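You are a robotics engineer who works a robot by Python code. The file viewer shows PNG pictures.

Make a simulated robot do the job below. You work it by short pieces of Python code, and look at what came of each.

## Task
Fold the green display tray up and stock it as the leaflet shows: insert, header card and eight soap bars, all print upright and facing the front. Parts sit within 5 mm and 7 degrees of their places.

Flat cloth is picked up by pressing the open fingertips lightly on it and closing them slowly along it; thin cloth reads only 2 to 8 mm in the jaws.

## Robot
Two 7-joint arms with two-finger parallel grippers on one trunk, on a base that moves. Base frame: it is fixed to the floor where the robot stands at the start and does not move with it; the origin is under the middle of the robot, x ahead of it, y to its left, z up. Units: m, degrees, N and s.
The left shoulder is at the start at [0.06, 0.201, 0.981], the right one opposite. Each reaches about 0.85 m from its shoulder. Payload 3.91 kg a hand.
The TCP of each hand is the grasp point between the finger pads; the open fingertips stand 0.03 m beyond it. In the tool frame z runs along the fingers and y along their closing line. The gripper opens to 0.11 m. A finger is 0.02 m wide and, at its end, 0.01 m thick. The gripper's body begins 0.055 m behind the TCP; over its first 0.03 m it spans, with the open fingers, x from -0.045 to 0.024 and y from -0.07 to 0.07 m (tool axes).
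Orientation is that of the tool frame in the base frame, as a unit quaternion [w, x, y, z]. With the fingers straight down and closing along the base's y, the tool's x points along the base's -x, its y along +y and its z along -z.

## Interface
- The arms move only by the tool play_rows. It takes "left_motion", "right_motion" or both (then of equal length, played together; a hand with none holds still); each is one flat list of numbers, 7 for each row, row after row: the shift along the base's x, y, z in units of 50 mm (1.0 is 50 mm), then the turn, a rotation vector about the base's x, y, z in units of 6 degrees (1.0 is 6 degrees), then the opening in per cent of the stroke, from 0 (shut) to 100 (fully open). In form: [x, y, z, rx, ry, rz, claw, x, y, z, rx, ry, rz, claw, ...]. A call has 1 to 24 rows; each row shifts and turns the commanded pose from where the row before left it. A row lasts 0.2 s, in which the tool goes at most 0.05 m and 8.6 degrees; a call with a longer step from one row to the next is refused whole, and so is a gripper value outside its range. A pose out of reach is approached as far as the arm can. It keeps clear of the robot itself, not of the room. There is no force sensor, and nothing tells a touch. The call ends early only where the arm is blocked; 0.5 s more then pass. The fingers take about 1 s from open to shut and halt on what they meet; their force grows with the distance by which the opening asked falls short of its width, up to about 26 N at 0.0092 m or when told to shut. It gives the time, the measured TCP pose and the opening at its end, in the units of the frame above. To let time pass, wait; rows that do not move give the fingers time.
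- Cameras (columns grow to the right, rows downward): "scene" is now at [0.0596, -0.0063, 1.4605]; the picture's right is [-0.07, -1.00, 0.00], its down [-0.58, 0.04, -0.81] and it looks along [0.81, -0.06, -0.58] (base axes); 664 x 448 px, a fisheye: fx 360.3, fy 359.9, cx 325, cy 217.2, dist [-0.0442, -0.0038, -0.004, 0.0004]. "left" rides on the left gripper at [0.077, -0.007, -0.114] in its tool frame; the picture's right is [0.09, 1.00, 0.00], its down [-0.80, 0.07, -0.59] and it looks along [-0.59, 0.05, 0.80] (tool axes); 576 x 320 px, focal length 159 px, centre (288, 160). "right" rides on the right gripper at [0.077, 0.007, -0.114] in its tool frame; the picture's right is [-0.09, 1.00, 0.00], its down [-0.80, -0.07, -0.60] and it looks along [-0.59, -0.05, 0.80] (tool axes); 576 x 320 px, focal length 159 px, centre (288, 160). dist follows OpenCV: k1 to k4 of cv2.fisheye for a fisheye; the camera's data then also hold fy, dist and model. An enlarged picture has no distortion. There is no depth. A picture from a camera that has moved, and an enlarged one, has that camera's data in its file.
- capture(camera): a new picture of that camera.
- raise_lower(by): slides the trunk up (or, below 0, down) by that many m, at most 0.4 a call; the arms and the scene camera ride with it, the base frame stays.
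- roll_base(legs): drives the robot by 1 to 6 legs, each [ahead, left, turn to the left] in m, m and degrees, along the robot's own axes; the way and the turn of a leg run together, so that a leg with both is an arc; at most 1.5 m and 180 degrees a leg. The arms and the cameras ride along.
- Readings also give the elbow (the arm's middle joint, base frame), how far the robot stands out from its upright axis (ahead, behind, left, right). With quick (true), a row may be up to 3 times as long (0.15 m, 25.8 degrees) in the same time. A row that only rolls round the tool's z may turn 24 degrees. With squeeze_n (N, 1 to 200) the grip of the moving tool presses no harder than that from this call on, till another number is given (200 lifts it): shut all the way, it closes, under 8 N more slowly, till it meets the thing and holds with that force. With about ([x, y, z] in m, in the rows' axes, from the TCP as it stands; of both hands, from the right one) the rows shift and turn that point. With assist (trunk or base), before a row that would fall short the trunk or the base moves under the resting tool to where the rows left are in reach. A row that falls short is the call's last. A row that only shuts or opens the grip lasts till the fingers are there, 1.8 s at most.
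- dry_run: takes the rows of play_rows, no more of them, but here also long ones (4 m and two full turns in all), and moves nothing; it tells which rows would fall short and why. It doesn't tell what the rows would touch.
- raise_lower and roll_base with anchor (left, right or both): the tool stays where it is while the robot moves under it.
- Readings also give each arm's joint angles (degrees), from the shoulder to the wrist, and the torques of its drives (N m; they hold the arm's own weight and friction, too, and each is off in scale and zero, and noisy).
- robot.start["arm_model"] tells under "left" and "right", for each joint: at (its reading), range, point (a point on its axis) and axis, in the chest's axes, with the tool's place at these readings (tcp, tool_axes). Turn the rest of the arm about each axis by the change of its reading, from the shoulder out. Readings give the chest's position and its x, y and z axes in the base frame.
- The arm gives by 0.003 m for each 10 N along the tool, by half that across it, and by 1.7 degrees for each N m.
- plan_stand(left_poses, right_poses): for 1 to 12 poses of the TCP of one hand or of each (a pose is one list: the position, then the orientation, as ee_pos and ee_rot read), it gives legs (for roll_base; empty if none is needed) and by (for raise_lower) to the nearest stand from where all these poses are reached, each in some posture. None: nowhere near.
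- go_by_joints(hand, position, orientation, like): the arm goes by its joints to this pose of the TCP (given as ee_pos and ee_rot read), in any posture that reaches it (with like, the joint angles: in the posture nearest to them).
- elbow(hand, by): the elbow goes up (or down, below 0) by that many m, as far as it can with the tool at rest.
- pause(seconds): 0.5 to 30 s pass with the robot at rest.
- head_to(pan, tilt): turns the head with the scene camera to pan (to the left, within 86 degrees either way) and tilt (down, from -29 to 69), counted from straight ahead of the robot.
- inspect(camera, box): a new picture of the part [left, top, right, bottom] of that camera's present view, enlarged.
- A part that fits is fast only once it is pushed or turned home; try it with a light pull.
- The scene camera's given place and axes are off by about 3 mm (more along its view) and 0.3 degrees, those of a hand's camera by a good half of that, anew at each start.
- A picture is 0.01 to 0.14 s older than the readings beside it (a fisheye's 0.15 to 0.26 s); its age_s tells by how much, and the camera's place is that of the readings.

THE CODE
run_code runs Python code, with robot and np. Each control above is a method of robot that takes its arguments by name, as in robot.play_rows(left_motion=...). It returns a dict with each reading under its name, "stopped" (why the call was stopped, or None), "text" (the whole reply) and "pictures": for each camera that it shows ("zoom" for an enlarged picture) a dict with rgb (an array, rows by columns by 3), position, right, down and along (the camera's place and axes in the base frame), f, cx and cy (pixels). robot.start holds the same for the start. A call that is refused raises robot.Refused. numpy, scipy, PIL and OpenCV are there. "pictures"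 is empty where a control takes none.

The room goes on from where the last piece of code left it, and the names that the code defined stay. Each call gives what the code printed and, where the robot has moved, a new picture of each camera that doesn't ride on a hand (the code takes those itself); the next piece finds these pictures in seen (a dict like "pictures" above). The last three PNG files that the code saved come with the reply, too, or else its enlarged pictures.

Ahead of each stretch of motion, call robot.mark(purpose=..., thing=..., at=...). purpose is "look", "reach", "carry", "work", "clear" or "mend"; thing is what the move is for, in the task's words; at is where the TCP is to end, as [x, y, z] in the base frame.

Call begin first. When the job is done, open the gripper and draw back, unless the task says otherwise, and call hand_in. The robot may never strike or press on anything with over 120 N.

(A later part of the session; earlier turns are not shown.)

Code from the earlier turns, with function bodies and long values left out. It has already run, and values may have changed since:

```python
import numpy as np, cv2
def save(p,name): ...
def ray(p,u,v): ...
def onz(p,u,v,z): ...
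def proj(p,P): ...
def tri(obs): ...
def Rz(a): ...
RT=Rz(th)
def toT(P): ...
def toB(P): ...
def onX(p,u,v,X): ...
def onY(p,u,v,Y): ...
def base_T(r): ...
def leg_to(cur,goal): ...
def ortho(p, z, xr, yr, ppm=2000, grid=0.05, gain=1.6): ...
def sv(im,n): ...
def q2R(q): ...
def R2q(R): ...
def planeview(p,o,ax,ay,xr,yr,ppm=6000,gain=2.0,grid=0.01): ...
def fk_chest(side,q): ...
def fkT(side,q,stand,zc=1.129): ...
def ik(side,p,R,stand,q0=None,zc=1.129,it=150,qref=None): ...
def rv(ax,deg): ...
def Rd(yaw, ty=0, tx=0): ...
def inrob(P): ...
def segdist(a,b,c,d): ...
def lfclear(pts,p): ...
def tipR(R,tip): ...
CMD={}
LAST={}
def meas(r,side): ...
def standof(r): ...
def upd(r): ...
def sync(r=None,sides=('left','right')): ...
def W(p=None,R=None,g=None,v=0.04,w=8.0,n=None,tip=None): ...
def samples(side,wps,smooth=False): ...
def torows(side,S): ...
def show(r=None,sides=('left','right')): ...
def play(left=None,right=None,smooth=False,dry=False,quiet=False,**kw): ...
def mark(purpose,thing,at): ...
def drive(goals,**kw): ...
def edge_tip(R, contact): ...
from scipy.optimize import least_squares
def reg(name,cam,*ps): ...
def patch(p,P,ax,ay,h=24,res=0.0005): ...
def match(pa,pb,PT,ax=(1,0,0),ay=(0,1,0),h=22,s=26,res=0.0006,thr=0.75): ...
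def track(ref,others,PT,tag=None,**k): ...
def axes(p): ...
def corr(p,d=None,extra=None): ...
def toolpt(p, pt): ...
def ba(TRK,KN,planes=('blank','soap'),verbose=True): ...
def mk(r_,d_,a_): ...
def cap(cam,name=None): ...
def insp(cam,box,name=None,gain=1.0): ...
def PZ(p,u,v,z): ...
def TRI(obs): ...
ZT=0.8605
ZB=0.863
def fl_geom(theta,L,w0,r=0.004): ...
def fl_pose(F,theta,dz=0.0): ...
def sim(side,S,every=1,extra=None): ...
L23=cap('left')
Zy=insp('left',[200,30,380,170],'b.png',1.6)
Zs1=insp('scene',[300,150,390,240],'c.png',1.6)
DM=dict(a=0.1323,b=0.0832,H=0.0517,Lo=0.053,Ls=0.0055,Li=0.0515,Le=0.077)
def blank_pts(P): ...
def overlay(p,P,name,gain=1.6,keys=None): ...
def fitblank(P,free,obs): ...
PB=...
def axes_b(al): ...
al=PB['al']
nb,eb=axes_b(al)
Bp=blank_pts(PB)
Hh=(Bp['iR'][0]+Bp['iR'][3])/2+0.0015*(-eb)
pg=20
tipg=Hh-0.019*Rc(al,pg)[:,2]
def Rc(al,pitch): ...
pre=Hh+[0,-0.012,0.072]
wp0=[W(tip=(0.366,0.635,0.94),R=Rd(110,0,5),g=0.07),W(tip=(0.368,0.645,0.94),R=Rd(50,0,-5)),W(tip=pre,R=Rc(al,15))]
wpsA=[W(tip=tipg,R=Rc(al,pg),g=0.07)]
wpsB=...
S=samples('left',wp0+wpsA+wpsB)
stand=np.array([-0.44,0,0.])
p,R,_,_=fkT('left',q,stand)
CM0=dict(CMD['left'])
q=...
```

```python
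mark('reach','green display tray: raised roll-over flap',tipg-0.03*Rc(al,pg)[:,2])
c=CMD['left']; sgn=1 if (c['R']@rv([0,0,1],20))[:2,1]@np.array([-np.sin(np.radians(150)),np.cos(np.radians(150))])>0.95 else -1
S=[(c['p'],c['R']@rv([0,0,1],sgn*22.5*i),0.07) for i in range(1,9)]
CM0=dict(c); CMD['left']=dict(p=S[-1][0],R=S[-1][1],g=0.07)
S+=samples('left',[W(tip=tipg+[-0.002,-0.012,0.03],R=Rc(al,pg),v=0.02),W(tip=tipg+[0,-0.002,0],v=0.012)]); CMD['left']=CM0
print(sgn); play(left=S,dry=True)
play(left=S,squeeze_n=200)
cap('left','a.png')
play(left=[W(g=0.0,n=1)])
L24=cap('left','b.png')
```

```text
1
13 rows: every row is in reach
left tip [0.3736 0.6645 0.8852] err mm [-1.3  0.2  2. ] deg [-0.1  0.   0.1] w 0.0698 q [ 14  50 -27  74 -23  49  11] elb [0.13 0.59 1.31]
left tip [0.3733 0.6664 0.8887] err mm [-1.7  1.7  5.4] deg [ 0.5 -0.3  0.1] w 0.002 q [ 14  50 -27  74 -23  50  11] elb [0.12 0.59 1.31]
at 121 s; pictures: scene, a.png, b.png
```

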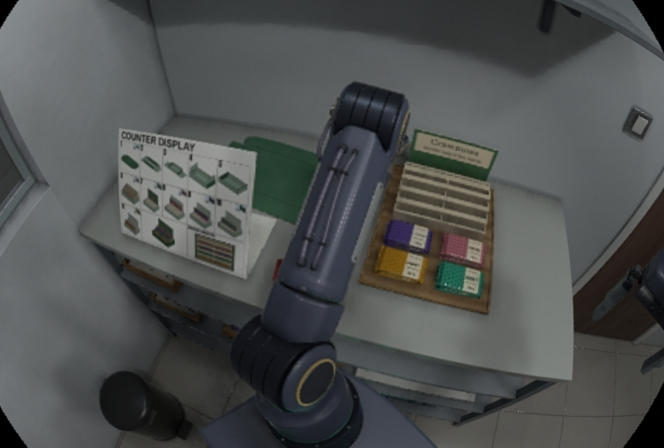

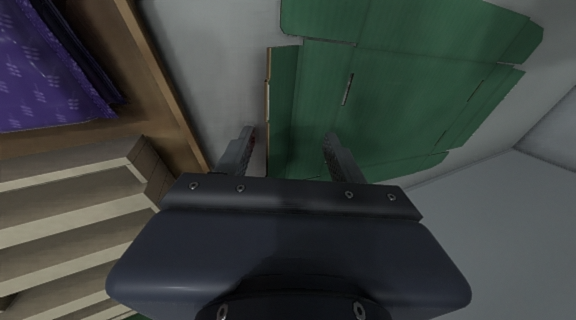

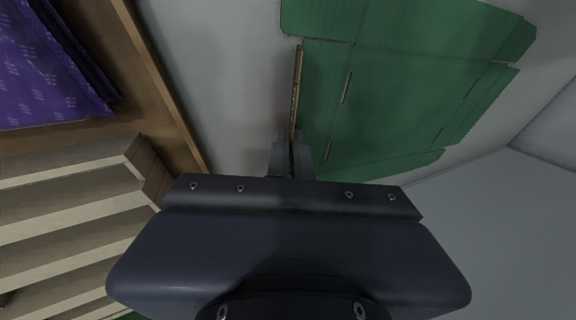

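```python
mark('carry','green display tray (flat blank)',(0.33,0.63,1.2))
play(left=[W(tip=tipg+[-0.002,-0.006,0.012],R=Rc(al,28),n=2),W(tip=tipg+[-0.008,-0.012,0.07],R=Rc(al,48),w=6),W(tip=(0.355,0.655,1.05),R=Rc(al,66),v=0.03,w=6)],smooth=True)
L25=cap('left','a.png'); Zs1=insp('scene',[180,90,380,260],'b.png',1.4)
```

```text
left tip [0.3544 0.6566 1.0492] err mm [-0.6  1.7 -0.7] deg [-0.2 -0.   0. ] w 0.0021 q [-16  58 -51  76 -45  72  31] elb [0.06 0.46 1.32]
at 124 s; pictures: scene, a.png, b.png
```

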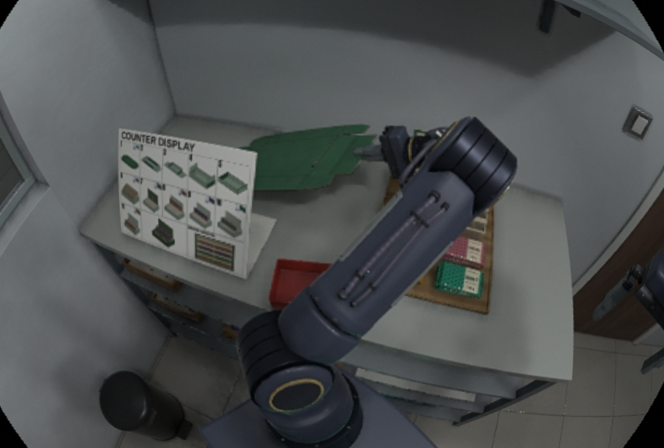

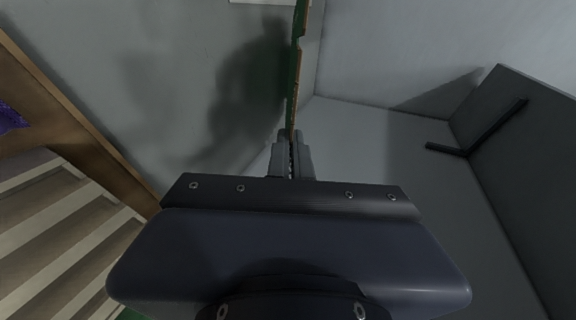

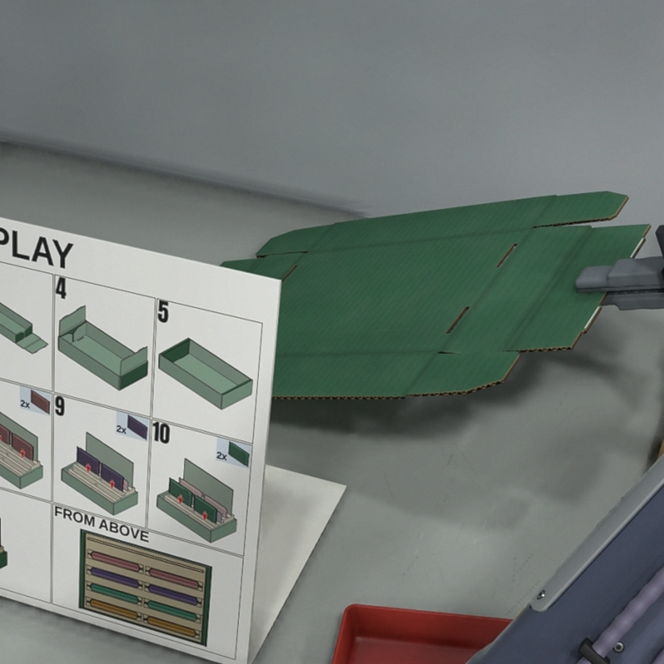

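```python
play(left=[W(tip=(0.335,0.645,1.14),R=Rc(al+2,80),v=0.025,w=4)])
L25=cap('left','a.png'); Zs1=insp('scene',[180,50,380,220],'b.png',1.4)
print(LAST['left_joint torques'])
```

```text
left tip [0.3314 0.6464 1.1396] err mm [-3.6  1.5 -0.3] deg [-0.2 -0.   0. ] w 0.0021 q [-26  56 -59  82 -54  79  31] elb [0.03 0.44 1.35]
[-5.72, -11.7, -2.4, -3.18, -1.05, 0.74, 0.0]
at 126 s; pictures: scene, a.png, b.png
```

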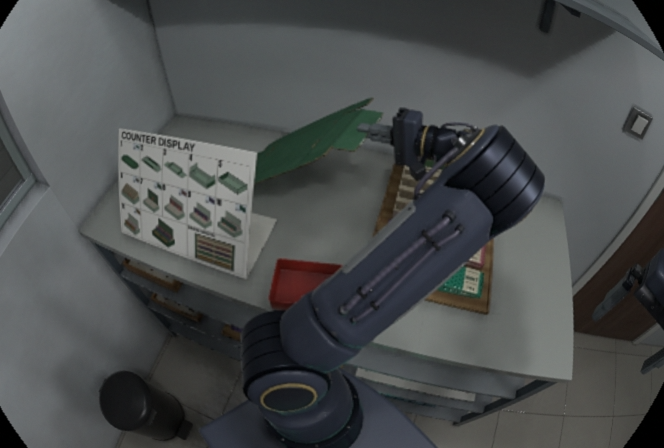

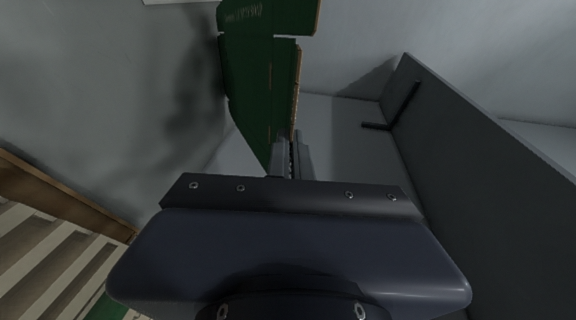

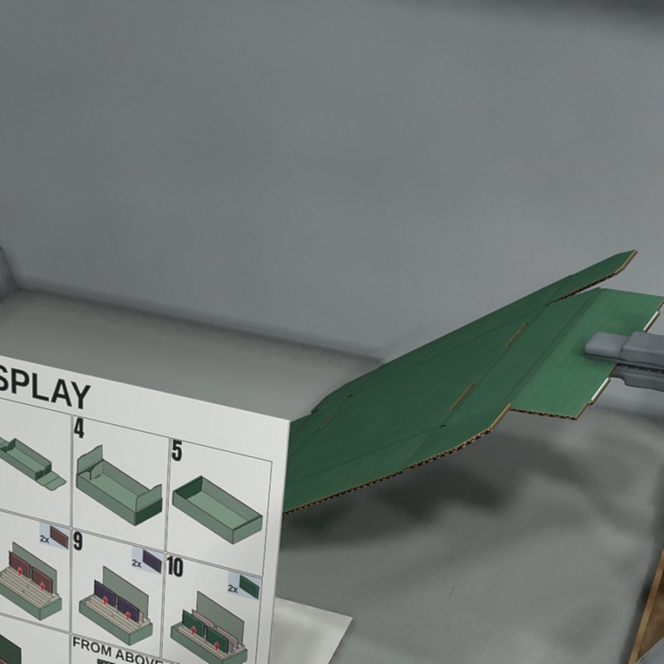

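```python
insp('left',[195,0,335,80],'a.png',2.2)
o,d=ray(corr(L25),405,52); o=toT(o); d=d@RT; print('shelf front',o+d*(1.50-o[2])/d[2], o+d*(1.445-o[1])/d[1])
stand1,_=standof(LAST)
def robT(stand,x,y,z): return np.r_[(Rz(np.radians(stand[2]))@[x,y,0])[:2]+stand[:2],z]
wpH=[W(tip=(0.32,0.625,1.21),R=Rc(11,48)),W(tip=(0.295,0.62,1.295),R=Rc(16,24))]
wpH2=[W(tip=(0.24,0.61,1.37),R=Rc(45,20)),W(tip=(0.19,0.52,1.39),R=Rc(80,20)),W(tip=robT(stand1,0.50,0.10,1.39),R=Rc(90-stand1[2],20))]
S=samples('left',wpH+wpH2); q=sim('left',S,4)
stand2=np.array([-0.37,-0.02,3.])
for tip,R in [((0.2,0.08,1.33),Rc(90,22)),((0.16,0.08,1.22),Rc(90,38)),((0.06,0.08,1.05),Rc(90,55)),((-0.01,0.08,0.93),Rc(90,50)),((-0.03,0.08,0.885),Rc(90,35))]:
    q,e,ea,pts=ik('left',tipR(R,tip),R,stand2,q); print(np.round(q).astype(int),round(e,3),np.round(pts[3],2),np.round(pts[5],2))
def RF(th,ty=20): return rv([1,0,0],90-th)@Rd(0,ty,0)
q=None
for t in (45,0,30,60,90,115):
    R=RF(t); d=np.array([0,-np.cos(np.radians(t)),np.sin(np.radians(t))]); tip=np.array([0.12,-0.005,0.862])+0.018*d
    q,e,ea,pts=ik('right',tipR(R,tip),R,stand2,q); print(t,np.round(q).astype(int),round(e,3),np.round(pts[3],2),np.round(pts[5],2))
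```

```text
shelf front [0.3855 1.3921 1.5   ] [0.3951 1.445  1.5208]
0 [-27  52 -57  80 -52  79  26] 0.0 elb [0.02 0.46 1.37] wr [0.29 0.42 1.22] lf 0.248
4 [-28  35 -53  70 -40  87  10] 0.0 elb [-0.01  0.53  1.42] wr [0.29 0.45 1.37] lf 0.271
8 [-24  23 -48  54 -26 101  -7] 0.0 elb [-0.03  0.6   1.44] wr [0.27 0.53 1.51] lf 0.308
12 [-37  10 -42  54 -34 107 -29] 0.0 elb [-0.07  0.66  1.45] wr [0.18 0.55 1.59] lf 0.358
16 [-48   6 -34  59 -36 107 -41] 0.0 elb [-0.09  0.69  1.45] wr [0.12 0.51 1.61] lf 0.416
20 [-49  15 -28  54 -26 103 -57] 0.0 elb [-0.08  0.63  1.46] wr [0.09 0.42 1.61] lf 0.492
23 [-45  28 -22  40 -17 103 -72] 0.0 elb [-0.07  0.55  1.45] wr [0.08 0.34 1.61] lf 0.513
[-39  37 -20  39 -13  92 -74] 0.0 [-0.16  0.16  1.43] [0.11 0.08 1.55]
[-53  18 -27  93 -32  47 -53] 0.0 [-0.26  0.22  1.46] [0.02 0.08 1.41]
[ -69   28  -39  140 -133   32   65] 0.0 [-0.26  0.15  1.46] [-0.13  0.08  1.18]
[ -56   55  -20  149 -146   56   98] 0.0 [-0.16  0.04  1.39] [-0.19  0.08  1.08]
[ -50   54  -20  145 -150   40   94] 0.0 [-0.14  0.07  1.39] [-0.16  0.08  1.08]
45 [ 28  60  32 113  -2  -6  -5] 0.0 [-0.03 -0.39  1.24] [ 0.04 -0.17  1.03]
0 [ 70 109  62  96 -20  28 -24] 0.0 [-0.18 -0.46  0.92] [ 0.04 -0.24  0.86]
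30 [ 48  75  47 110 -18   1  -5] 0.0 [-0.07 -0.46  1.13] [ 0.04 -0.21  0.98]
60 [ -1  51   9 113   5  -6   5] 0.0 [-0.04 -0.27  1.33] [ 0.04 -0.12  1.07]
90 [-55  63 -39 104  21  15  16] 0.0 [-0.14 -0.03  1.36] [ 0.04 -0.    1.1 ]
115 [-71  85 -54  89  16  40  29] 0.0 [-0.21  0.08  1.27] [0.04 0.1  1.08]
at 126 s; pictures: a.png
```

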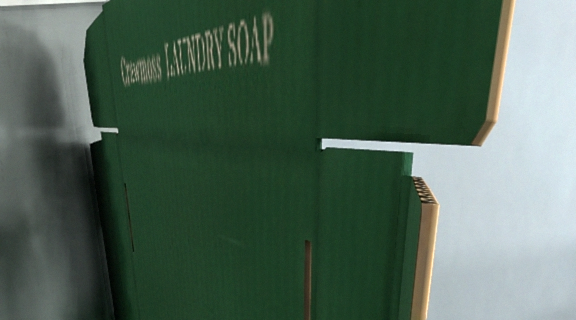

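```python
mark('carry','green display tray (flat blank)',(0.28,0.62,1.32))
wpH=[W(tip=(0.318,0.625,1.21),R=Rc(11,48),w=7),W(tip=(0.283,0.615,1.295),R=Rc(18,24),w=7,v=0.025)]
wpR=[W(tip=robT(stand1,0.38,-0.28,1.02),R=Rz(np.radians(stand1[2]-3))@RF(55,10),g=0.05,n=9)]
play(left=wpH,right=wpR,dry=True)
play(left=wpH,right=wpR,smooth=True)
L25=cap('left','a.png')
```

```text
9 rows: every row is in reach
left tip [0.2811 0.6165 1.299 ] err mm [-2.   1.5  4. ] deg [-0.1 -0.2  0.1] w 0.0021 q [-29  20 -48  58 -29 100  -6] elb [-0.04  0.61  1.45]
right tip [-0.1643  0.0452  1.0208] err mm [-1.8  1.1  0.8] deg [-0.  -0.   0.1] w 0.0505 q [ 15  12 -19 115  27  55 -46] elb [-0.4   0.14  1.43]
at 129 s; pictures: scene, a.png
```

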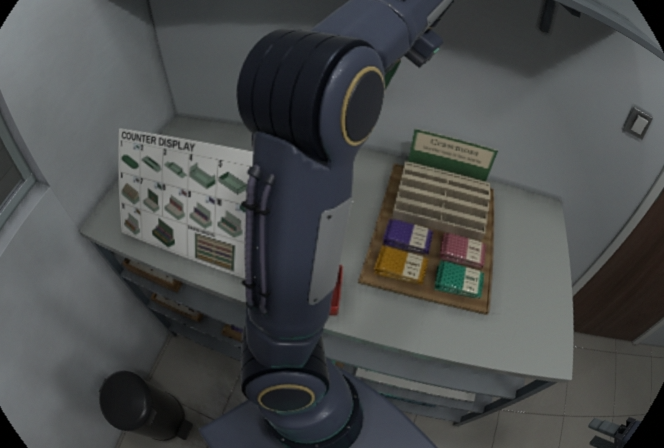

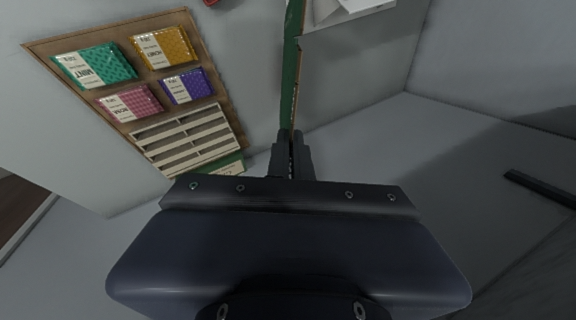

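```python
tipD=robT(stand1,0.50,0.10,1.39)
mark('carry','green display tray (flat blank)',tipD+[0,0,0.028])
wpH2=[W(tip=(0.25,0.61,1.365),R=Rc(35,20),v=0.025,w=6),W(tip=(0.19,0.52,1.39),R=Rc(75,19),v=0.03,w=7),W(tip=tipD,R=Rc(90-stand1[2],19),v=0.03,w=7)]
r=play(left=wpH2,dry=True)
if 'every row' in r['text']: play(left=wpH2,smooth=True)
L25=cap('left','a.png')
```

```text
18 rows: every row is in reach
left tip [0.1483 0.2924 1.3909] err mm [-1.9  1.2  0.9] deg [0.  0.1 0. ] w 0.0021 q [-45  29 -21  39 -16 104 -72] elb [-0.07  0.55  1.44]
at 133 s; pictures: scene, a.png
```

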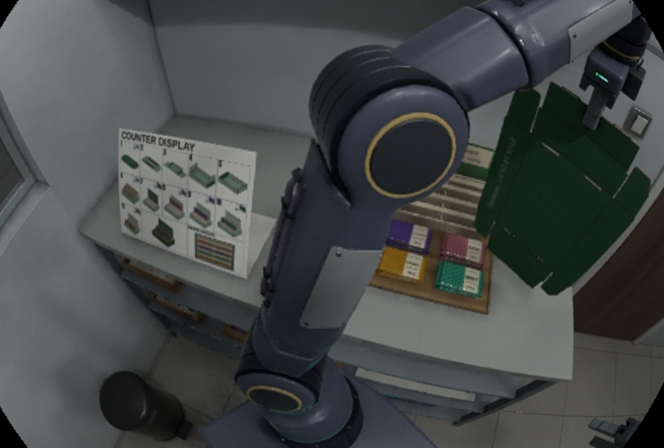

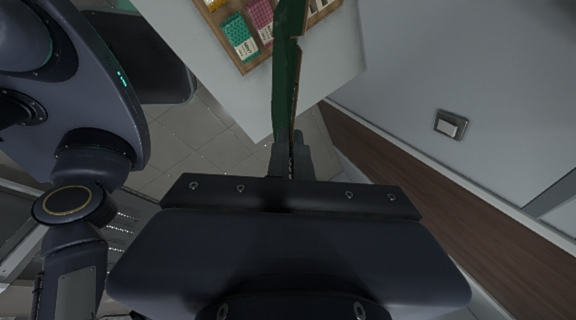

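```python
mark('carry','green display tray (flat blank)',(0.074,0.106,1.42))
r=drive([(-0.42,-0.02,3)])
r=robot.head_to(pan=8,tilt=52); upd(r); show()
L26=cap('left','a.png'); R26=cap('right','b.png')
```

```text
stopped None stand (array([-0.418 , -0.0243,  3.8978]), np.float64(1.1302))
left tip [0.0747 0.1096 1.3904] err mm [ 1.2 -1.   1.7] deg [ 0.2  0.1 -0.1] w 0.0021 q [-45  29 -21  39 -16 104 -72] elb [-0.25  0.18  1.45]
right tip [-0.0204 -0.278   1.0207] err mm [-1.2 -1.1 -0.3] deg [-0.   0.1 -0. ] w 0.0505 q [ 15  12 -19 115  27  55 -45] elb [-0.27 -0.35  1.43]
at 138 s; pictures: scene, a.png, b.png
```

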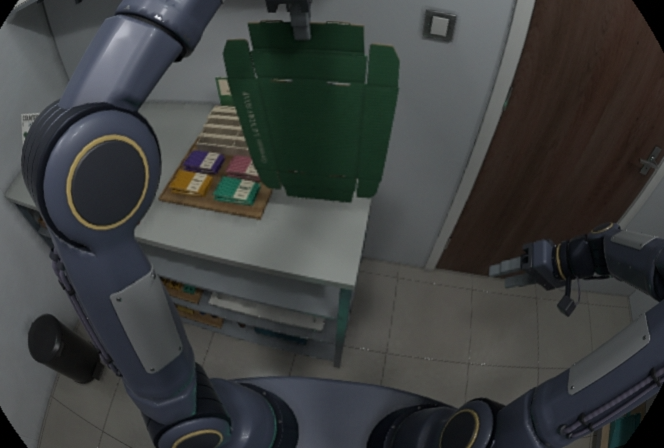

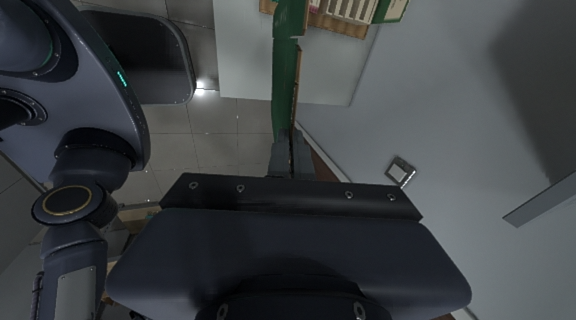

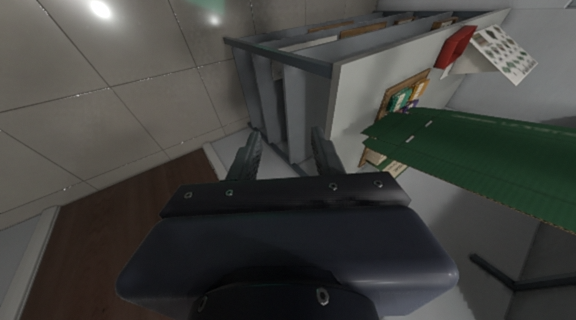

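```python
S7=cap('scene'); Zs1=insp('scene',[240,165,390,305],'a.png',1.4); Zr1=insp('right',[320,40,460,160],'b.png',1.4)
for uv in [(355,286),(371,200),(150,242)]: print(PZ(S7,*uv,ZT))
print(TRI([(S7,355,286),(R26,333,64),(L26,221,96)]))
print('right edge far',PZ(L26,349,105,ZT),'board corner',PZ(S7,261,218,0.866))
```

```text
[-0.002  -0.0046  0.8605]
[ 0.256  -0.0073  0.8605]
[0.0015 0.5365 0.8605]
(array([ 0.0048, -0.0065,  0.8356]), array([0.0056, 0.0034, 0.0032]))
right edge far [ 0.6    -0.0045  0.8605] board corner [0.136  0.2582 0.866 ]
at 138 s; pictures: a.png, b.png
```

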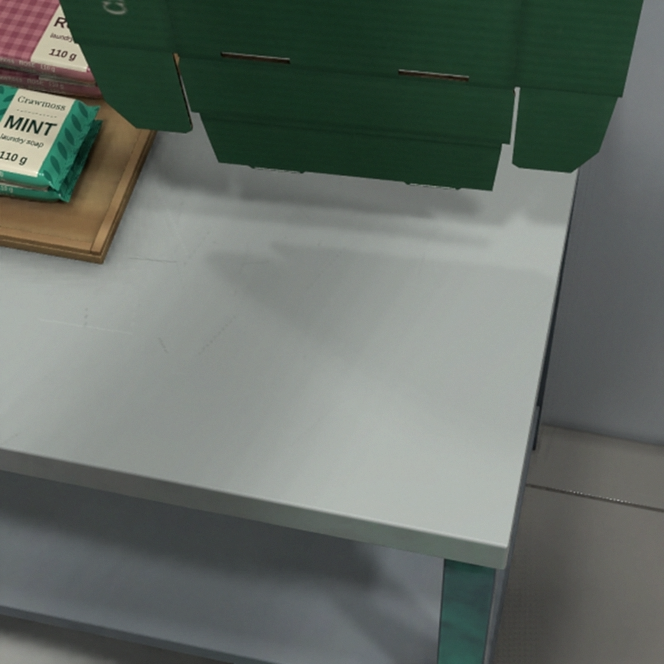

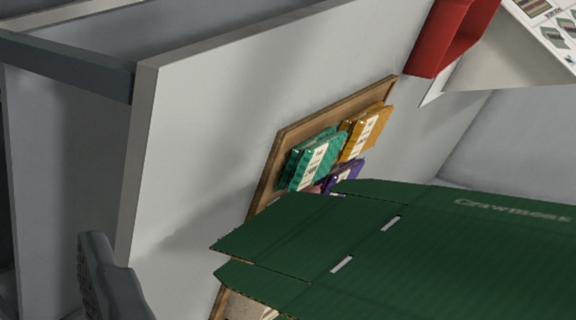

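```python
print('table corner',TRI([(Zs1,508,547),(Zr1,157,68)]),PZ(Zs1,508,547,ZT),PZ(Zr1,157,68,ZT),PZ(Zs1,578,172,ZT),PZ(Zr1,128,262,ZT))
print('board',TRI([(Zs1,104,257),(Zr1,283,130)]))
print('low right',TRI([(Zs1,493,190),(Zr1,209,247)]))
print('low left',TRI([(Zs1,219,162),(Zr1,292,192)]))
print('slots',TRI([(Zs1,433,74),(Zr1,341,264)]),TRI([(Zs1,255,57),(Zr1,391,224)]))
```

```text
table corner (array([ 0.0029, -0.0047,  0.8543]), array([0.0008, 0.0008])) [-0.0011 -0.0048  0.8605] [ 0.001  -0.0119  0.8605] [ 0.2604 -0.0088  0.8605] [ 0.2149 -0.0125  0.8605]
board (array([0.1326, 0.2564, 0.8659]), array([0.0013, 0.0013]))
low right (array([0.177 , 0.0353, 0.9304]), array([0.0001, 0.0001]))
low left (array([0.1673, 0.1894, 0.9312]), array([0.0013, 0.0013]))
slots (array([0.1497, 0.0671, 1.0432]), array([0.0003, 0.0003])) (array([0.1436, 0.1549, 1.044 ]), array([0.0009, 0.0009]))
at 138 s; pictures: none, as the robot has not moved
```

```python
Yc=0.073
wp=[W(tip=(0.135,Yc+0.004,1.35),R=Rc(90.5,24),v=0.025),W(tip=(0.125,Yc,1.315),R=Rc(90,24),v=0.015),W(tip=(0.06,Yc,1.285),R=Rc(90,27),v=0.025),W(tip=(0.02,Yc,1.22),R=Rc(90,36),v=0.03),W(tip=(0.012,Yc,1.08),R=Rc(90,45),v=0.035),W(tip=(0.012,Yc,0.93),R=Rc(90,45),v=0.035),W(tip=(0.012,Yc,0.90),R=Rc(90,45),v=0.015)]
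S=samples('left',wp,True); sim('left',S,3)
play(left=S,dry=True);
```

```text
0 [-44  30 -21  41 -16 100 -72] 0.0 elb [-0.25  0.18  1.45] wr [0.01 0.1  1.6 ] lf 0.796
3 [-43  33 -20  43 -15  91 -74] 0.0 elb [-0.24  0.17  1.44] wr [0.03 0.08 1.56] lf 0.801
6 [-45  29 -20  56 -17  83 -70] 0.0 elb [-0.26  0.18  1.45] wr [0.02 0.07 1.53] lf 0.798
9 [-54  17 -22  80 -24  72 -60] 0.0 elb [-0.32  0.22  1.46] wr [-0.04  0.07  1.49] lf 0.8
12 [-61   7 -23 105 -39  54 -42] 0.0 elb [-0.36  0.26  1.46] wr [-0.12  0.07  1.41] lf 0.798
15 [-62  10 -26 122 -59  36 -19] 0.0 elb [-0.35  0.25  1.46] wr [-0.14  0.07  1.31] lf 0.787
18 [ -63   23  -33  133 -102   23   31] 0.0 elb [-0.31  0.18  1.46] wr [-0.15  0.07  1.22] lf 0.777
21 [ -45   40  -19  136 -140   35   71] 0.0 elb [-0.22  0.13  1.43] wr [-0.15  0.07  1.13] lf 0.768
24 [ -37   54  -14  135 -149   46   81] 0.0 elb [-0.15  0.11  1.38] wr [-0.15  0.07  1.07] lf 0.763
25 rows: every row is in reach
at 138 s; pictures: scene
```

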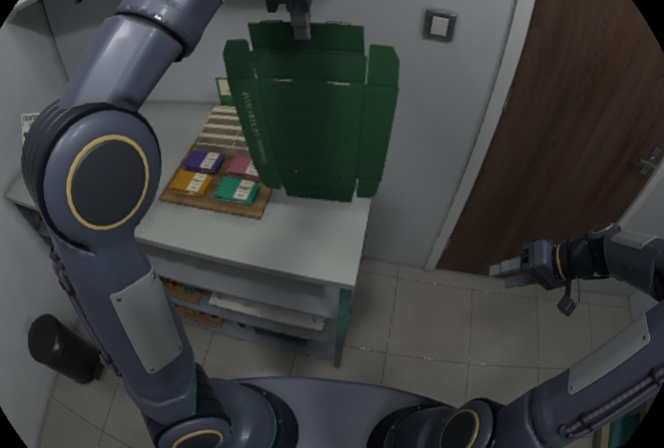

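```python
wp=[W(tip=(0.135,Yc+0.004,1.35),R=Rc(90.5,24),v=0.025),W(tip=(0.125,Yc,1.315),R=Rc(90,24),v=0.015),W(tip=(0.065,Yc,1.285),R=Rc(90,26),v=0.025),W(tip=(0.03,Yc,1.22),R=Rc(90,28),v=0.03),W(tip=(0.025,Yc,1.08),R=Rc(90,20),v=0.035),W(tip=(0.025,Yc,0.935),R=Rc(90,6),v=0.035),W(tip=(0.025,Yc,0.905),R=Rc(90,4),v=0.015)]
S=samples('left',wp,True)
mark('carry','green display tray (flat blank)',(0.023,Yc,0.92))
r=play(left=S,dry=True)
if 'every row' in r['text']: play(left=S)
L27=cap('left','a.png'); R27=cap('right','b.png')
```

```text
24 rows: every row is in reach
left tip [0.0263 0.0726 0.9063] err mm [ 1.1 -0.4  1.3] deg [-0.1 -0.5 -0.1] w 0.0021 q [-31  46 -16 106 -16  33 -61] elb [-0.16  0.16  1.39]
at 143 s; pictures: scene, a.png, b.png
```

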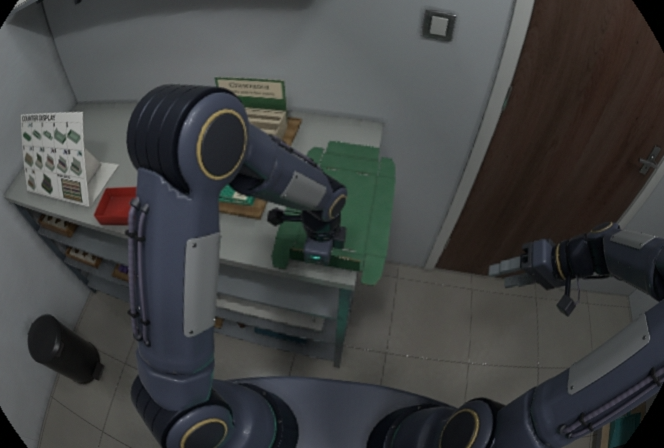

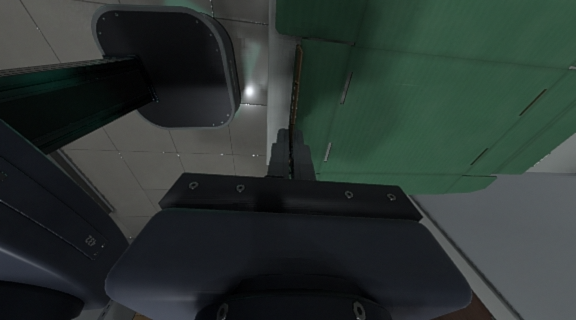

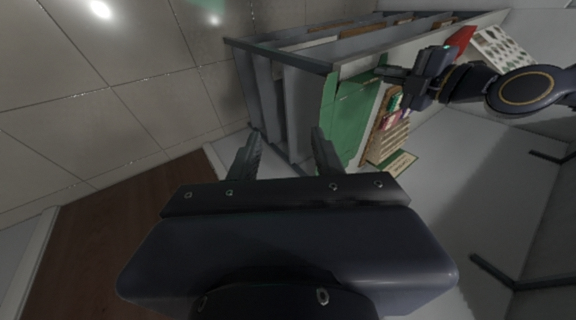

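```python
Zs1=insp('scene',[265,135,410,295],'a.png',1.4)
Zl1=insp('left',[280,0,576,200],'b.png',1.4)
```

```text
at 143 s; pictures: a.png, b.png
```

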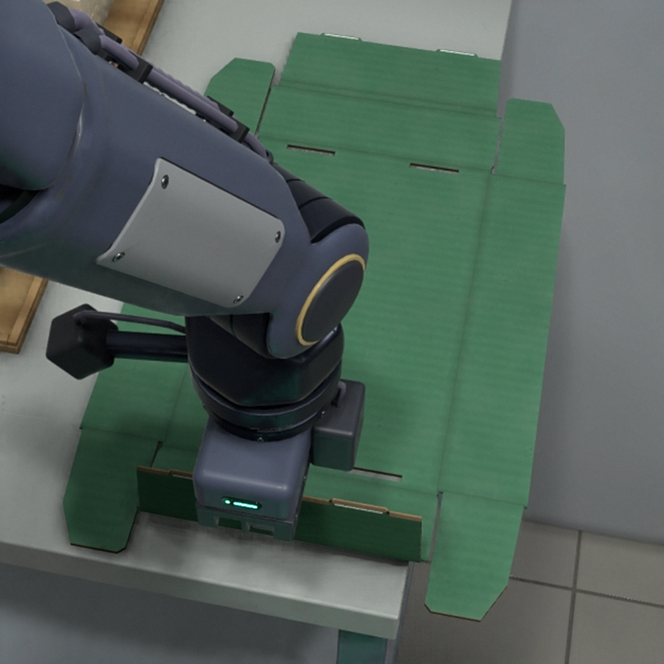

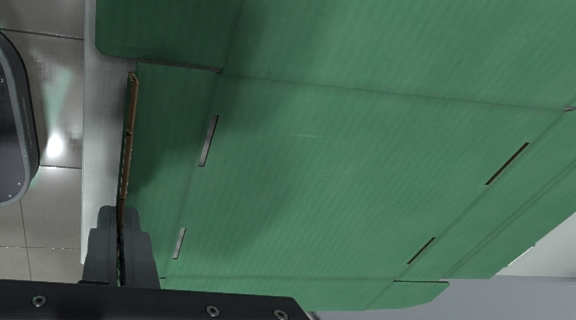

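```python
PB=fitblank(dict(x=0.22,y=0.073,al=90,z=0.864),['x','y','al'],[(Zs1,'slotfL',2,458,172),(Zs1,'slotnL',2,287,147),(Zs1,'slotfR',1,402,478),(Zl1,'slotnL',2,527,143),(Zl1,'slotfL',2,408,263),(Zl1,'slotnR',2,219,116),(Zl1,'slotfR',2,180,258)])
play(left=[W(tip=(0.025,Yc,0.8865),R=Rc(90,4),v=0.01)],quiet=True)
mark('clear','green display tray',(0.0,0.30,1.03))
stand2,_=standof(LAST)
play(left=[W(g=0.06,n=2),W(tip=(0.015,Yc,0.945),v=0.03),W(tip=(-0.01,0.30,1.0),R=Rd(-40,0,0),g=0.04)],smooth=True)
Zs1=insp('scene',[265,135,410,295],'a.png',1.4)
```

```text
{'x': 0.2178, 'y': 0.0681, 'al': 89.1747} res mm [ 1.7  0.6 16.1  1.   1.9  4.5  4.3]
left tip [-0.0096  0.3017  0.9997] err mm [ 0.3  1.6 -0.3] deg [ 0.1 -0.1 -0.1] w 0.0399 q [-17  23 -32 105  -9  50 -51] elb [-0.25  0.26  1.43]
at 148 s; pictures: scene, a.png
```

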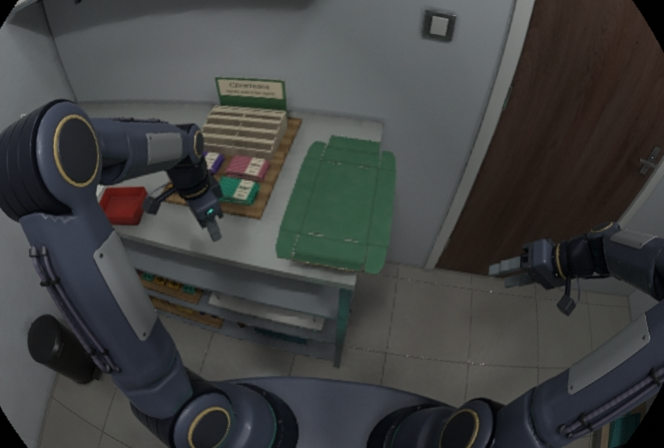

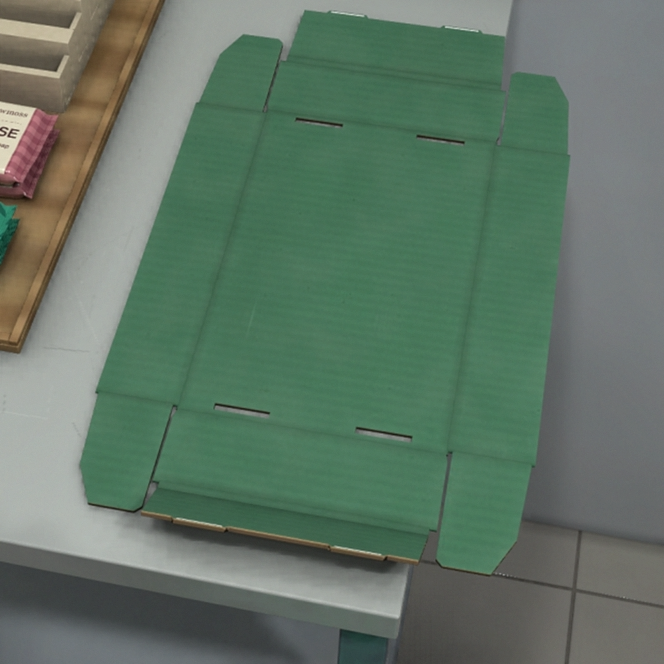

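```python
R28=cap('right'); Zr1=insp('right',[300,50,420,180],'b.png',1.5)
PB=fitblank(dict(x=0.24,y=0.07,al=90,z=ZB),['x','y','al'],[(Zs1,'slotfL',2,463,145),(Zs1,'slotnL',2,295,122),(Zs1,'slotfR',2,411,436),(Zs1,'slotnR',2,215,404)])
PB.update(sR=20,iR=20)
PB=fitblank(PB,['oR','iR','wf'],[(Zs1,'iR',1,142,512),(Zs1,'iR',2,420,557),(Zs1,'oR',2,438,530),(Zs1,'oR',1,150,482),(Zs1,'wf',1,571,155),(Zs1,'wf',2,535,466)])
overlay(Zs1,PB,'a.png',1.4); overlay(Zr1,PB,'b.png');
```

```text
{'x': 0.2442, 'y': 0.0679, 'al': 89.9284} res mm [0.6 0.5 0.5 0.6]
{'oR': -3.677, 'iR': 27.96, 'wf': -0.0818} res mm [0.7 0.8 0.8 1.5 0.9 0.9]
at 148 s; pictures: a.png, b.png
```

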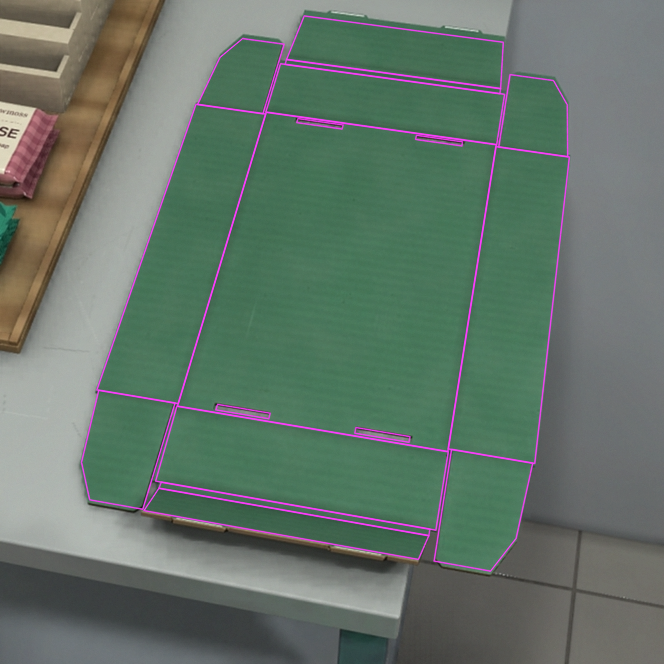

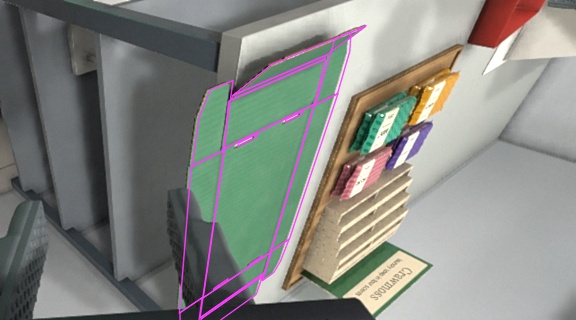

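```python
DM['Lo']=0.0545
YF=PB['y']-DM['b']; XG=0.195; ZH=0.8632
def foldF(t,dist=0.017,g=0.0,ty=8):
    R=RF(t,ty); a=np.radians(t); d=np.array([0,-np.cos(a),np.sin(a)]); m=np.array([0,np.sin(a),np.cos(a)])
    tip=np.array([XG,YF,ZH])+dist*d-0.0011*m
    return (tipR(R,tip),R,g)
pre=foldF(0,0.07,0.04)
S=samples('right',[W(p=pre[0]+[-0.03,-0.03,0.025],R=RF(8,8),g=0.04),W(p=pre[0],R=pre[1],v=0.03)],True)
S2_=[foldF(0,d,0.04) for d in (0.05,0.032,0.017)]
S3_=[foldF(t) for t in np.linspace(7.5,113,15)]
sim('right',S+S2_+S3_,3)
play(right=S+S2_,dry=True); play(right=S+S2_+S3_,dry=True);
```

```text
0 [ 17  20 -17 112  36  56 -50] 0.0 elb [-0.23 -0.35  1.42] wr [-0.03 -0.41  1.18] lf 1.115
3 [ 23  42  -8  99  52  62 -59] 0.0 elb [-0.13 -0.38  1.34] wr [ 0.04 -0.39  1.07] lf 1.051
6 [ 26  65   0  78  60  71 -59] 0.0 elb [-0.06 -0.38  1.22] wr [ 0.11 -0.36  0.96] lf 0.995
9 [ 26  86   5  53  64  80 -52] 0.0 elb [-0.03 -0.35  1.1 ] wr [ 0.16 -0.32  0.86] lf 0.952
12 [ 22  87   7  56  66  74 -54] 0.0 elb [-0.02 -0.32  1.11] wr [ 0.16 -0.27  0.86] lf 0.899
15 [ 13  72   0  69  63  57 -51] 0.0 elb [-0.02 -0.3   1.2 ] wr [ 0.16 -0.25  0.96] lf 0.895
18 [ -3  64 -12  75  54  44 -38] 0.0 elb [-0.04 -0.24  1.27] wr [ 0.16 -0.19  1.04] lf 0.885
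21 [-23  65 -29  74  41  41 -15] 0.0 elb [-0.07 -0.14  1.3 ] wr [ 0.16 -0.11  1.09] lf 0.869
24 [-39  76 -46  65  29  50   7] 0.0 elb [-0.1  -0.04  1.28] wr [ 0.16 -0.01  1.11] lf 0.847
27 [-44  90 -57  49  18  67  22] 0.0 elb [-0.12  0.02  1.21] wr [0.16 0.08 1.09] lf 0.752
13 rows: every row is in reach
28 rows: every row is in reach
at 148 s; pictures: scene
```

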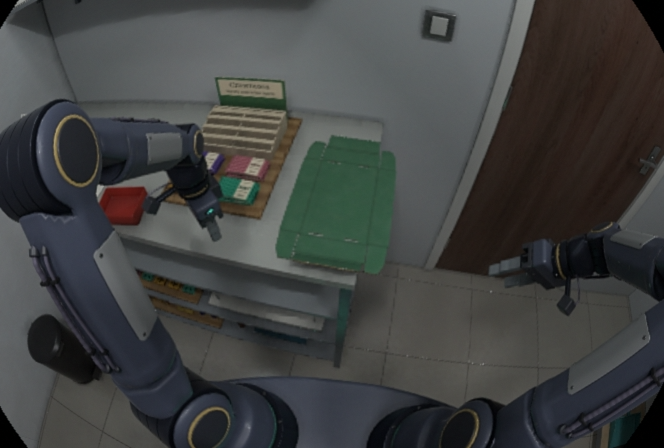

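```python
mark('reach','green display tray: back long wall',foldF(0)[0])
play(right=S+S2_,squeeze_n=200)
R29=cap('right','a.png'); Zr1=insp('right',[220,20,360,175],'b.png',1.5)
print(proj(corr(Zr1),toB([[XG-0.06,YF-0.0517,0.8618],[XG,YF-0.0517,0.8618]])))
```

```text
right tip [ 0.1932 -0.0327  0.8622] err mm [-1.8 -0.4  0.1] deg [-0.1  0.1  0.1] w 0.0405 q [ 22  86   8  57  66  74 -55] elb [-0.03 -0.33  1.11]
[[259.4738 152.4782]
 [279.3498 294.1028]]
at 151 s; pictures: scene, a.png, b.png
```

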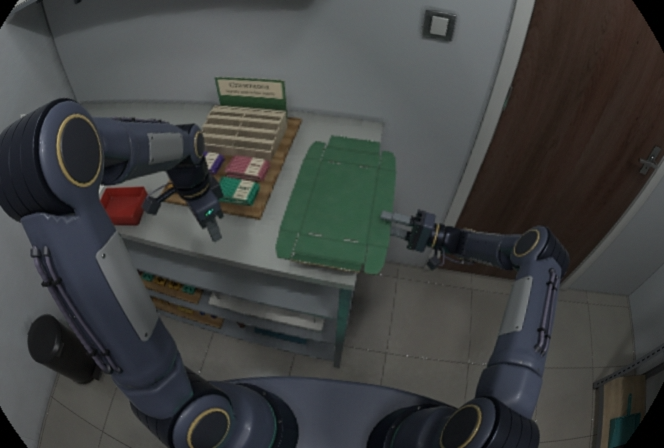

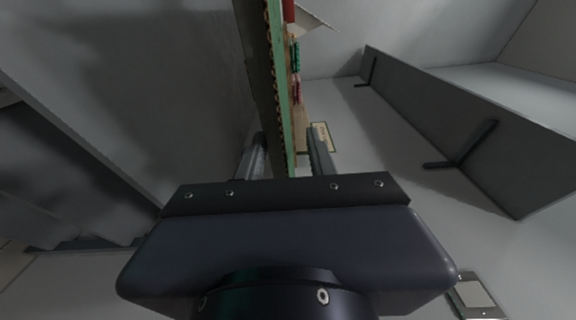

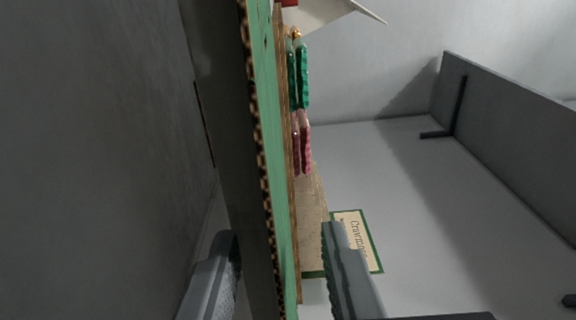

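```python
mark('work','green display tray: fold the back long wall up',foldF(90)[0])
play(right=[W(g=0.0,n=1)],quiet=True); print(LAST['right_grip_width'])
play(right=[foldF(t) for t in (5,12,20,28,36,44,52,60,68,76,84,92,100,107,112,114)])
cap('right','a.png'); insp('scene',[265,135,410,295],'b.png',1.4);
```

```text
0.0021
right tip [ 0.1923 -0.0087  0.8799] err mm [-2.6  0.6  0.8] deg [ 0.3  0.1 -0.3] w 0.0021 q [-45  89 -56  50  17  67  23] elb [-0.12  0.01  1.21]
at 156 s; pictures: scene, a.png, b.png
```

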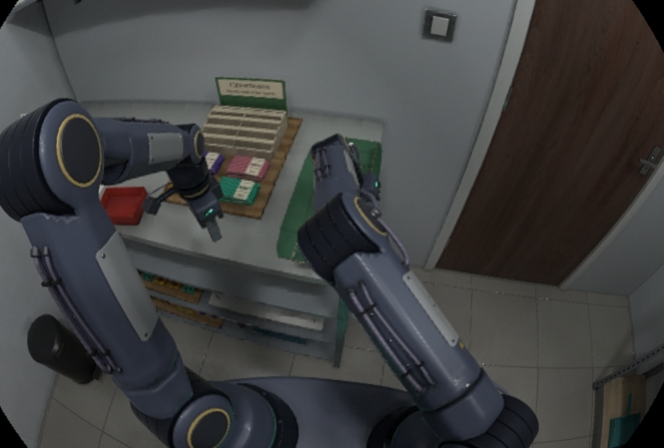

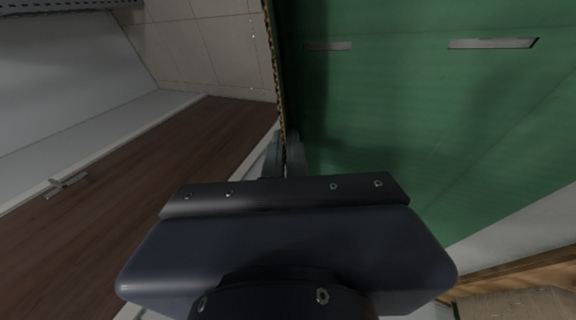

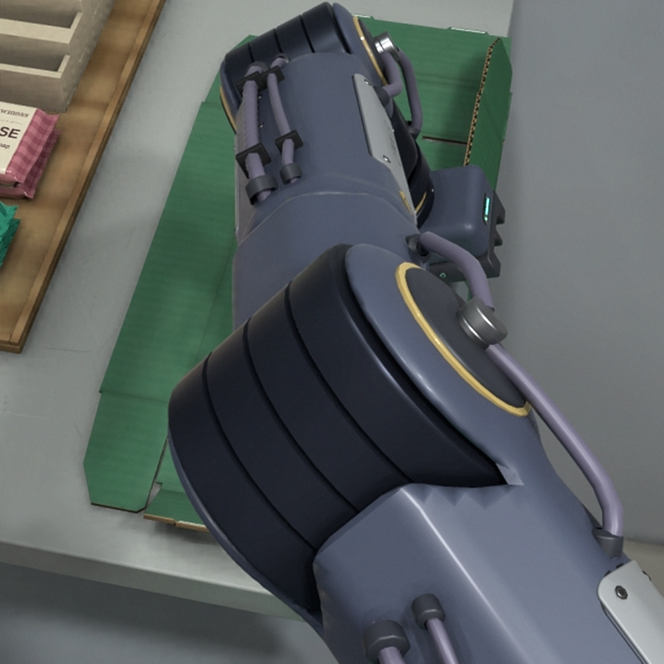

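```python
def holdF(xy,yaw,dz,t=84):
    p,R,g=foldF(t); h=np.array([XG,YF,ZH]); Z=Rz(np.radians(yaw))
    return np.r_[xy,ZH+dz]+Z@(p-h),Z@R
wp=[]
for xy,yaw,dz,t in [((XG,YF),0,0.002,98),((0.19,-0.03),0,0.03,85),((0.16,-0.085),30,0.05,82),((0.128,-0.09),65,0.05,82),((0.118,-0.07),90,0.045,82)]:
    p,R=holdF(xy,yaw,dz,t); wp.append(W(p=p,R=R,w=7.5,v=0.03))
S=samples('right',wp,True); sim('right',S,4)
wl=[W(tip=(-0.06,0.33,1.03),R=Rd(-60,0,0),n=8)]
mark('carry','green display tray: turn its front wall to the edge',S[-1][0])
r=play(right=S,left=wl,dry=True)
if 'every row' in r['text']: play(right=S,left=wl)
cap('right','a.png'); cap('left','b.png');
```

```text
0 [-44  86 -54  53  19  63  20] 0.0 elb [-0.12  0.01  1.23] wr [0.16 0.06 1.1 ] lf 0.77
4 [-36  68 -43  71  29  48   1] 0.0 elb [-0.1  -0.07  1.31] wr [ 0.16 -0.05  1.14] lf 0.869
8 [-29  58 -35  78  24  49 -28] 0.0 elb [-0.1  -0.14  1.34] wr [ 0.15 -0.12  1.16] lf 0.914
12 [-24  54 -28  79  18  53 -52] 0.0 elb [-0.1  -0.17  1.35] wr [ 0.15 -0.14  1.16] lf 0.927
16 [-22  55 -23  78  11  57 -72] 0.0 elb [-0.09 -0.17  1.35] wr [ 0.15 -0.12  1.16] lf 0.917
18 [-21  56 -20  76   8  59 -80] 0.0 elb [-0.09 -0.17  1.34] wr [ 0.15 -0.1   1.16] lf 0.905
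19 rows: every row is in reach
left tip [-0.0592  0.3302  1.0304] err mm [0.9 0.3 0.4] deg [-0.1  0.2  0.1] w 0.0399 q [-16  12 -33 110 -16  55 -72] elb [-0.32  0.28  1.45]
right tip [ 0.1199 -0.0713  0.9249] err mm [-1.6 -1.3 -0. ] deg [-0.1  0.  -0. ] w 0.002 q [-22  56 -21  77   8  59 -81] elb [-0.09 -0.17  1.34]
at 161 s; pictures: scene, a.png, b.png
```

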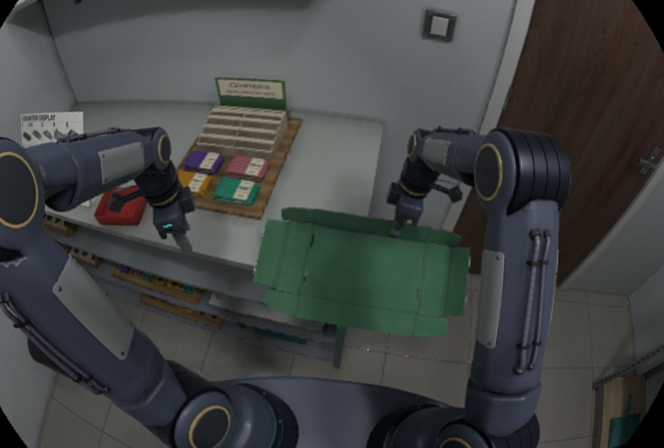

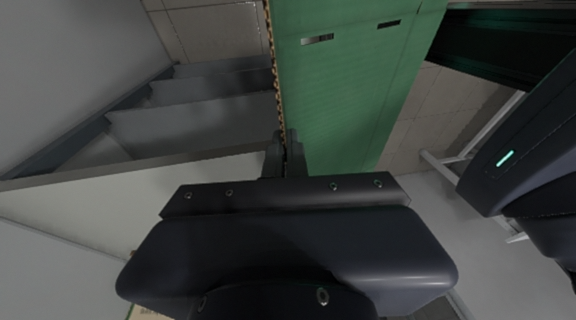

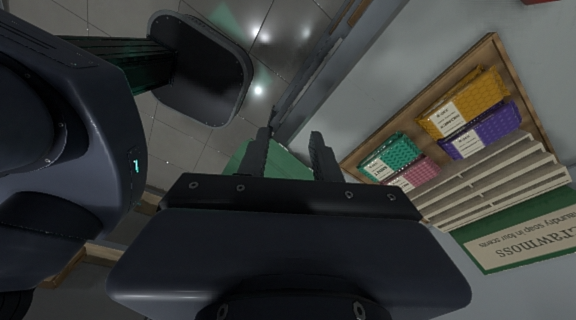

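```python
def foldN(t,XN,YG,dist=0.019,g=0.0,ty=32):
    a=np.radians(t); R=rv([0,1,0],-(90-t))@Rd(-90,ty,0); d=np.array([-np.cos(a),0,np.sin(a)]); m=np.array([np.sin(a),0,np.cos(a)])
    tip=np.array([XN,YG,ZH])+dist*d-0.0011*m
    return (tipR(R,tip),R,g)
for stX in (-0.42,-0.48):
  for ty in (20,35):
    st=np.array([stX,0.245,3.9]); q=np.array(LAST['left_joint angles']); print(stX,ty)
    for t,dist in ((90,0.12),(60,0.1),(30,0.08),(0,0.07),(0,0.019),(30,0.019),(60,0.019),(90,0.019),(114,0.019)):
        p,R,g=foldN(t,-0.04,0.27,dist,ty=ty); q,e,ea,pts=ik('left',p,R,st,q)
        print('  ',t,dist,np.round(q).astype(int),round(e,3),np.round(pts[3],2),np.round(pts[5],2))
```

```text
-0.42 20
   90 0.12 [-28  32  -7 114   7  36 -76] 0.0 [-0.22  0.48  1.43] [-0.04  0.35  1.2 ]
   60 0.1 [-50  34 -19 144   4 -21 -72] 0.0 [-0.25  0.42  1.44] [-0.2   0.35  1.14]
   30 0.08 [-57  83  -9 150  26 -96 -64] 0.0 [-0.18  0.21  1.26] [-0.3   0.35  1.01]
   0 0.07 [ -76  116   -8  128   61 -113  -49] 0.013 [-0.28  0.13  1.09] [-0.33  0.34  0.87]
   0 0.019 [ -71  116  -18  125   52 -108  -50] 0.0 [-0.25  0.14  1.09] [-0.28  0.35  0.86]
   30 0.019 [-70  92 -29 141  18 -83 -44] 0.0 [-0.24  0.16  1.23] [-0.25  0.35  0.98]
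   60 0.019 [-59  61 -38 136 -28 -39 -33] 0.0 [-0.21  0.28  1.37] [-0.16  0.35  1.07]
   90 0.019 [  6  52  29 115 -53  29 -31] 0.0 [-0.12  0.56  1.32] [-0.04  0.35  1.1 ]
   114 0.019 [ 12  65  38  94 -34  59 -46] 0.0 [-0.08  0.58  1.24] [0.06 0.35 1.08]
-0.42 35
   90 0.12 [ -13   32    0  117   28   33 -104] 0.0 [-0.21  0.52  1.41] [-0.04  0.4   1.18]
   60 0.1 [  27   46   46  146   28  -30 -133] 0.0 [-0.17  0.65  1.31] [-0.19  0.4   1.12]
   30 0.08 [  32   86   20  150  -29  -80 -147] 0.0 [-0.1   0.65  1.09] [-0.28  0.4   1.  ]
   0 0.07 [  35  103    1  129  -69  -95 -155] 0.0 [-0.12  0.62  0.99] [-0.3   0.4   0.86]
   0 0.019 [  33   97    7  126  -63  -89 -148] 0.0 [-0.1   0.62  1.03] [-0.25  0.4   0.86]
   30 0.019 [  30   81   20  140  -28  -69 -137] 0.0 [-0.1   0.64  1.13] [-0.22  0.4   0.97]
   60 0.019 [  22   58   31  135    7  -30 -124] 0.0 [-0.12  0.63  1.26] [-0.15  0.4   1.05]
   90 0.019 [   0   48    9  117   28   18 -114] 0.0 [-0.13  0.54  1.34] [-0.04  0.4   1.07]
   114 0.019 [ -8  57  -3  98  26  50 -97] 0.0 [-0.1   0.5   1.32] [0.05 0.4  1.06]
-0.48 20
   90 0.12 [-25  39  -7 101   7  42 -79] 0.0 [-0.25  0.47  1.41] [-0.04  0.35  1.2 ]
   60 0.1 [-39  36 -14 134   3 -14 -78] 0.0 [-0.28  0.44  1.43] [-0.2   0.35  1.14]
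   30 0.08 [-43  73 -13 144  12 -86 -77] 0.0 [-0.19  0.29  1.3 ] [-0.3   0.35  1.01]
   0 0.07 [ -63  113  -19  124   46 -113  -55] 0.0 [-0.27  0.16  1.1 ] [-0.33  0.35  0.86]
   0 0.019 [ -61  111  -27  120   39 -105  -55] 0.0 [-0.26  0.16  1.11] [-0.28  0.35  0.86]
   30 0.019 [-62  87 -36 133   8 -76 -48] 0.0 [-0.26  0.19  1.25] [-0.25  0.35  0.98]
   60 0.019 [-50  59 -36 126 -37 -31 -30] 0.0 [-0.24  0.31  1.37] [-0.16  0.35  1.07]
   90 0.019 [ 11  58  36 103 -52  39 -38] 0.0 [-0.16  0.58  1.28] [-0.04  0.35  1.1 ]
   114 0.019 [ 11  71  41  78 -36  69 -49] 0.0 [-0.13  0.57  1.21] [0.06 0.35 1.08]
-0.48 35
   90 0.12 [ -12   38    0  104   24   39 -101] 0.0 [-0.24  0.51  1.39] [-0.04  0.4   1.18]
   60 0.1 [  21   44   39  135   27  -18 -133] 0.0 [-0.23  0.63  1.33] [-0.19  0.4   1.12]
   30 0.08 [  35   78   30  142  -21  -64 -144] 0.0 [-0.18  0.67  1.13] [-0.28  0.4   1.  ]
   0 0.07 [  41   98   12  125  -66  -79 -151] 0.0 [-0.2   0.66  1.01] [-0.3   0.4   0.86]
   0 0.019 [  38   94   18  120  -61  -73 -145] 0.0 [-0.18  0.66  1.03] [-0.25  0.4   0.86]
   30 0.019 [  33   78   29  131  -24  -55 -138] 0.0 [-0.17  0.66  1.14] [-0.22  0.4   0.97]
   60 0.019 [  21   58   31  124   13  -19 -129] 0.0 [-0.18  0.63  1.26] [-0.15  0.4   1.05]
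   90 0.019 [  -5   52    2  104   29   28 -113] 0.0 [-0.17  0.52  1.33] [-0.04  0.4   1.07]
   114 0.019 [-10  62  -6  83  27  60 -95] 0.0 [-0.14  0.48  1.3 ] [0.05 0.4  1.06]
at 161 s; pictures: none, as the robot has not moved
```

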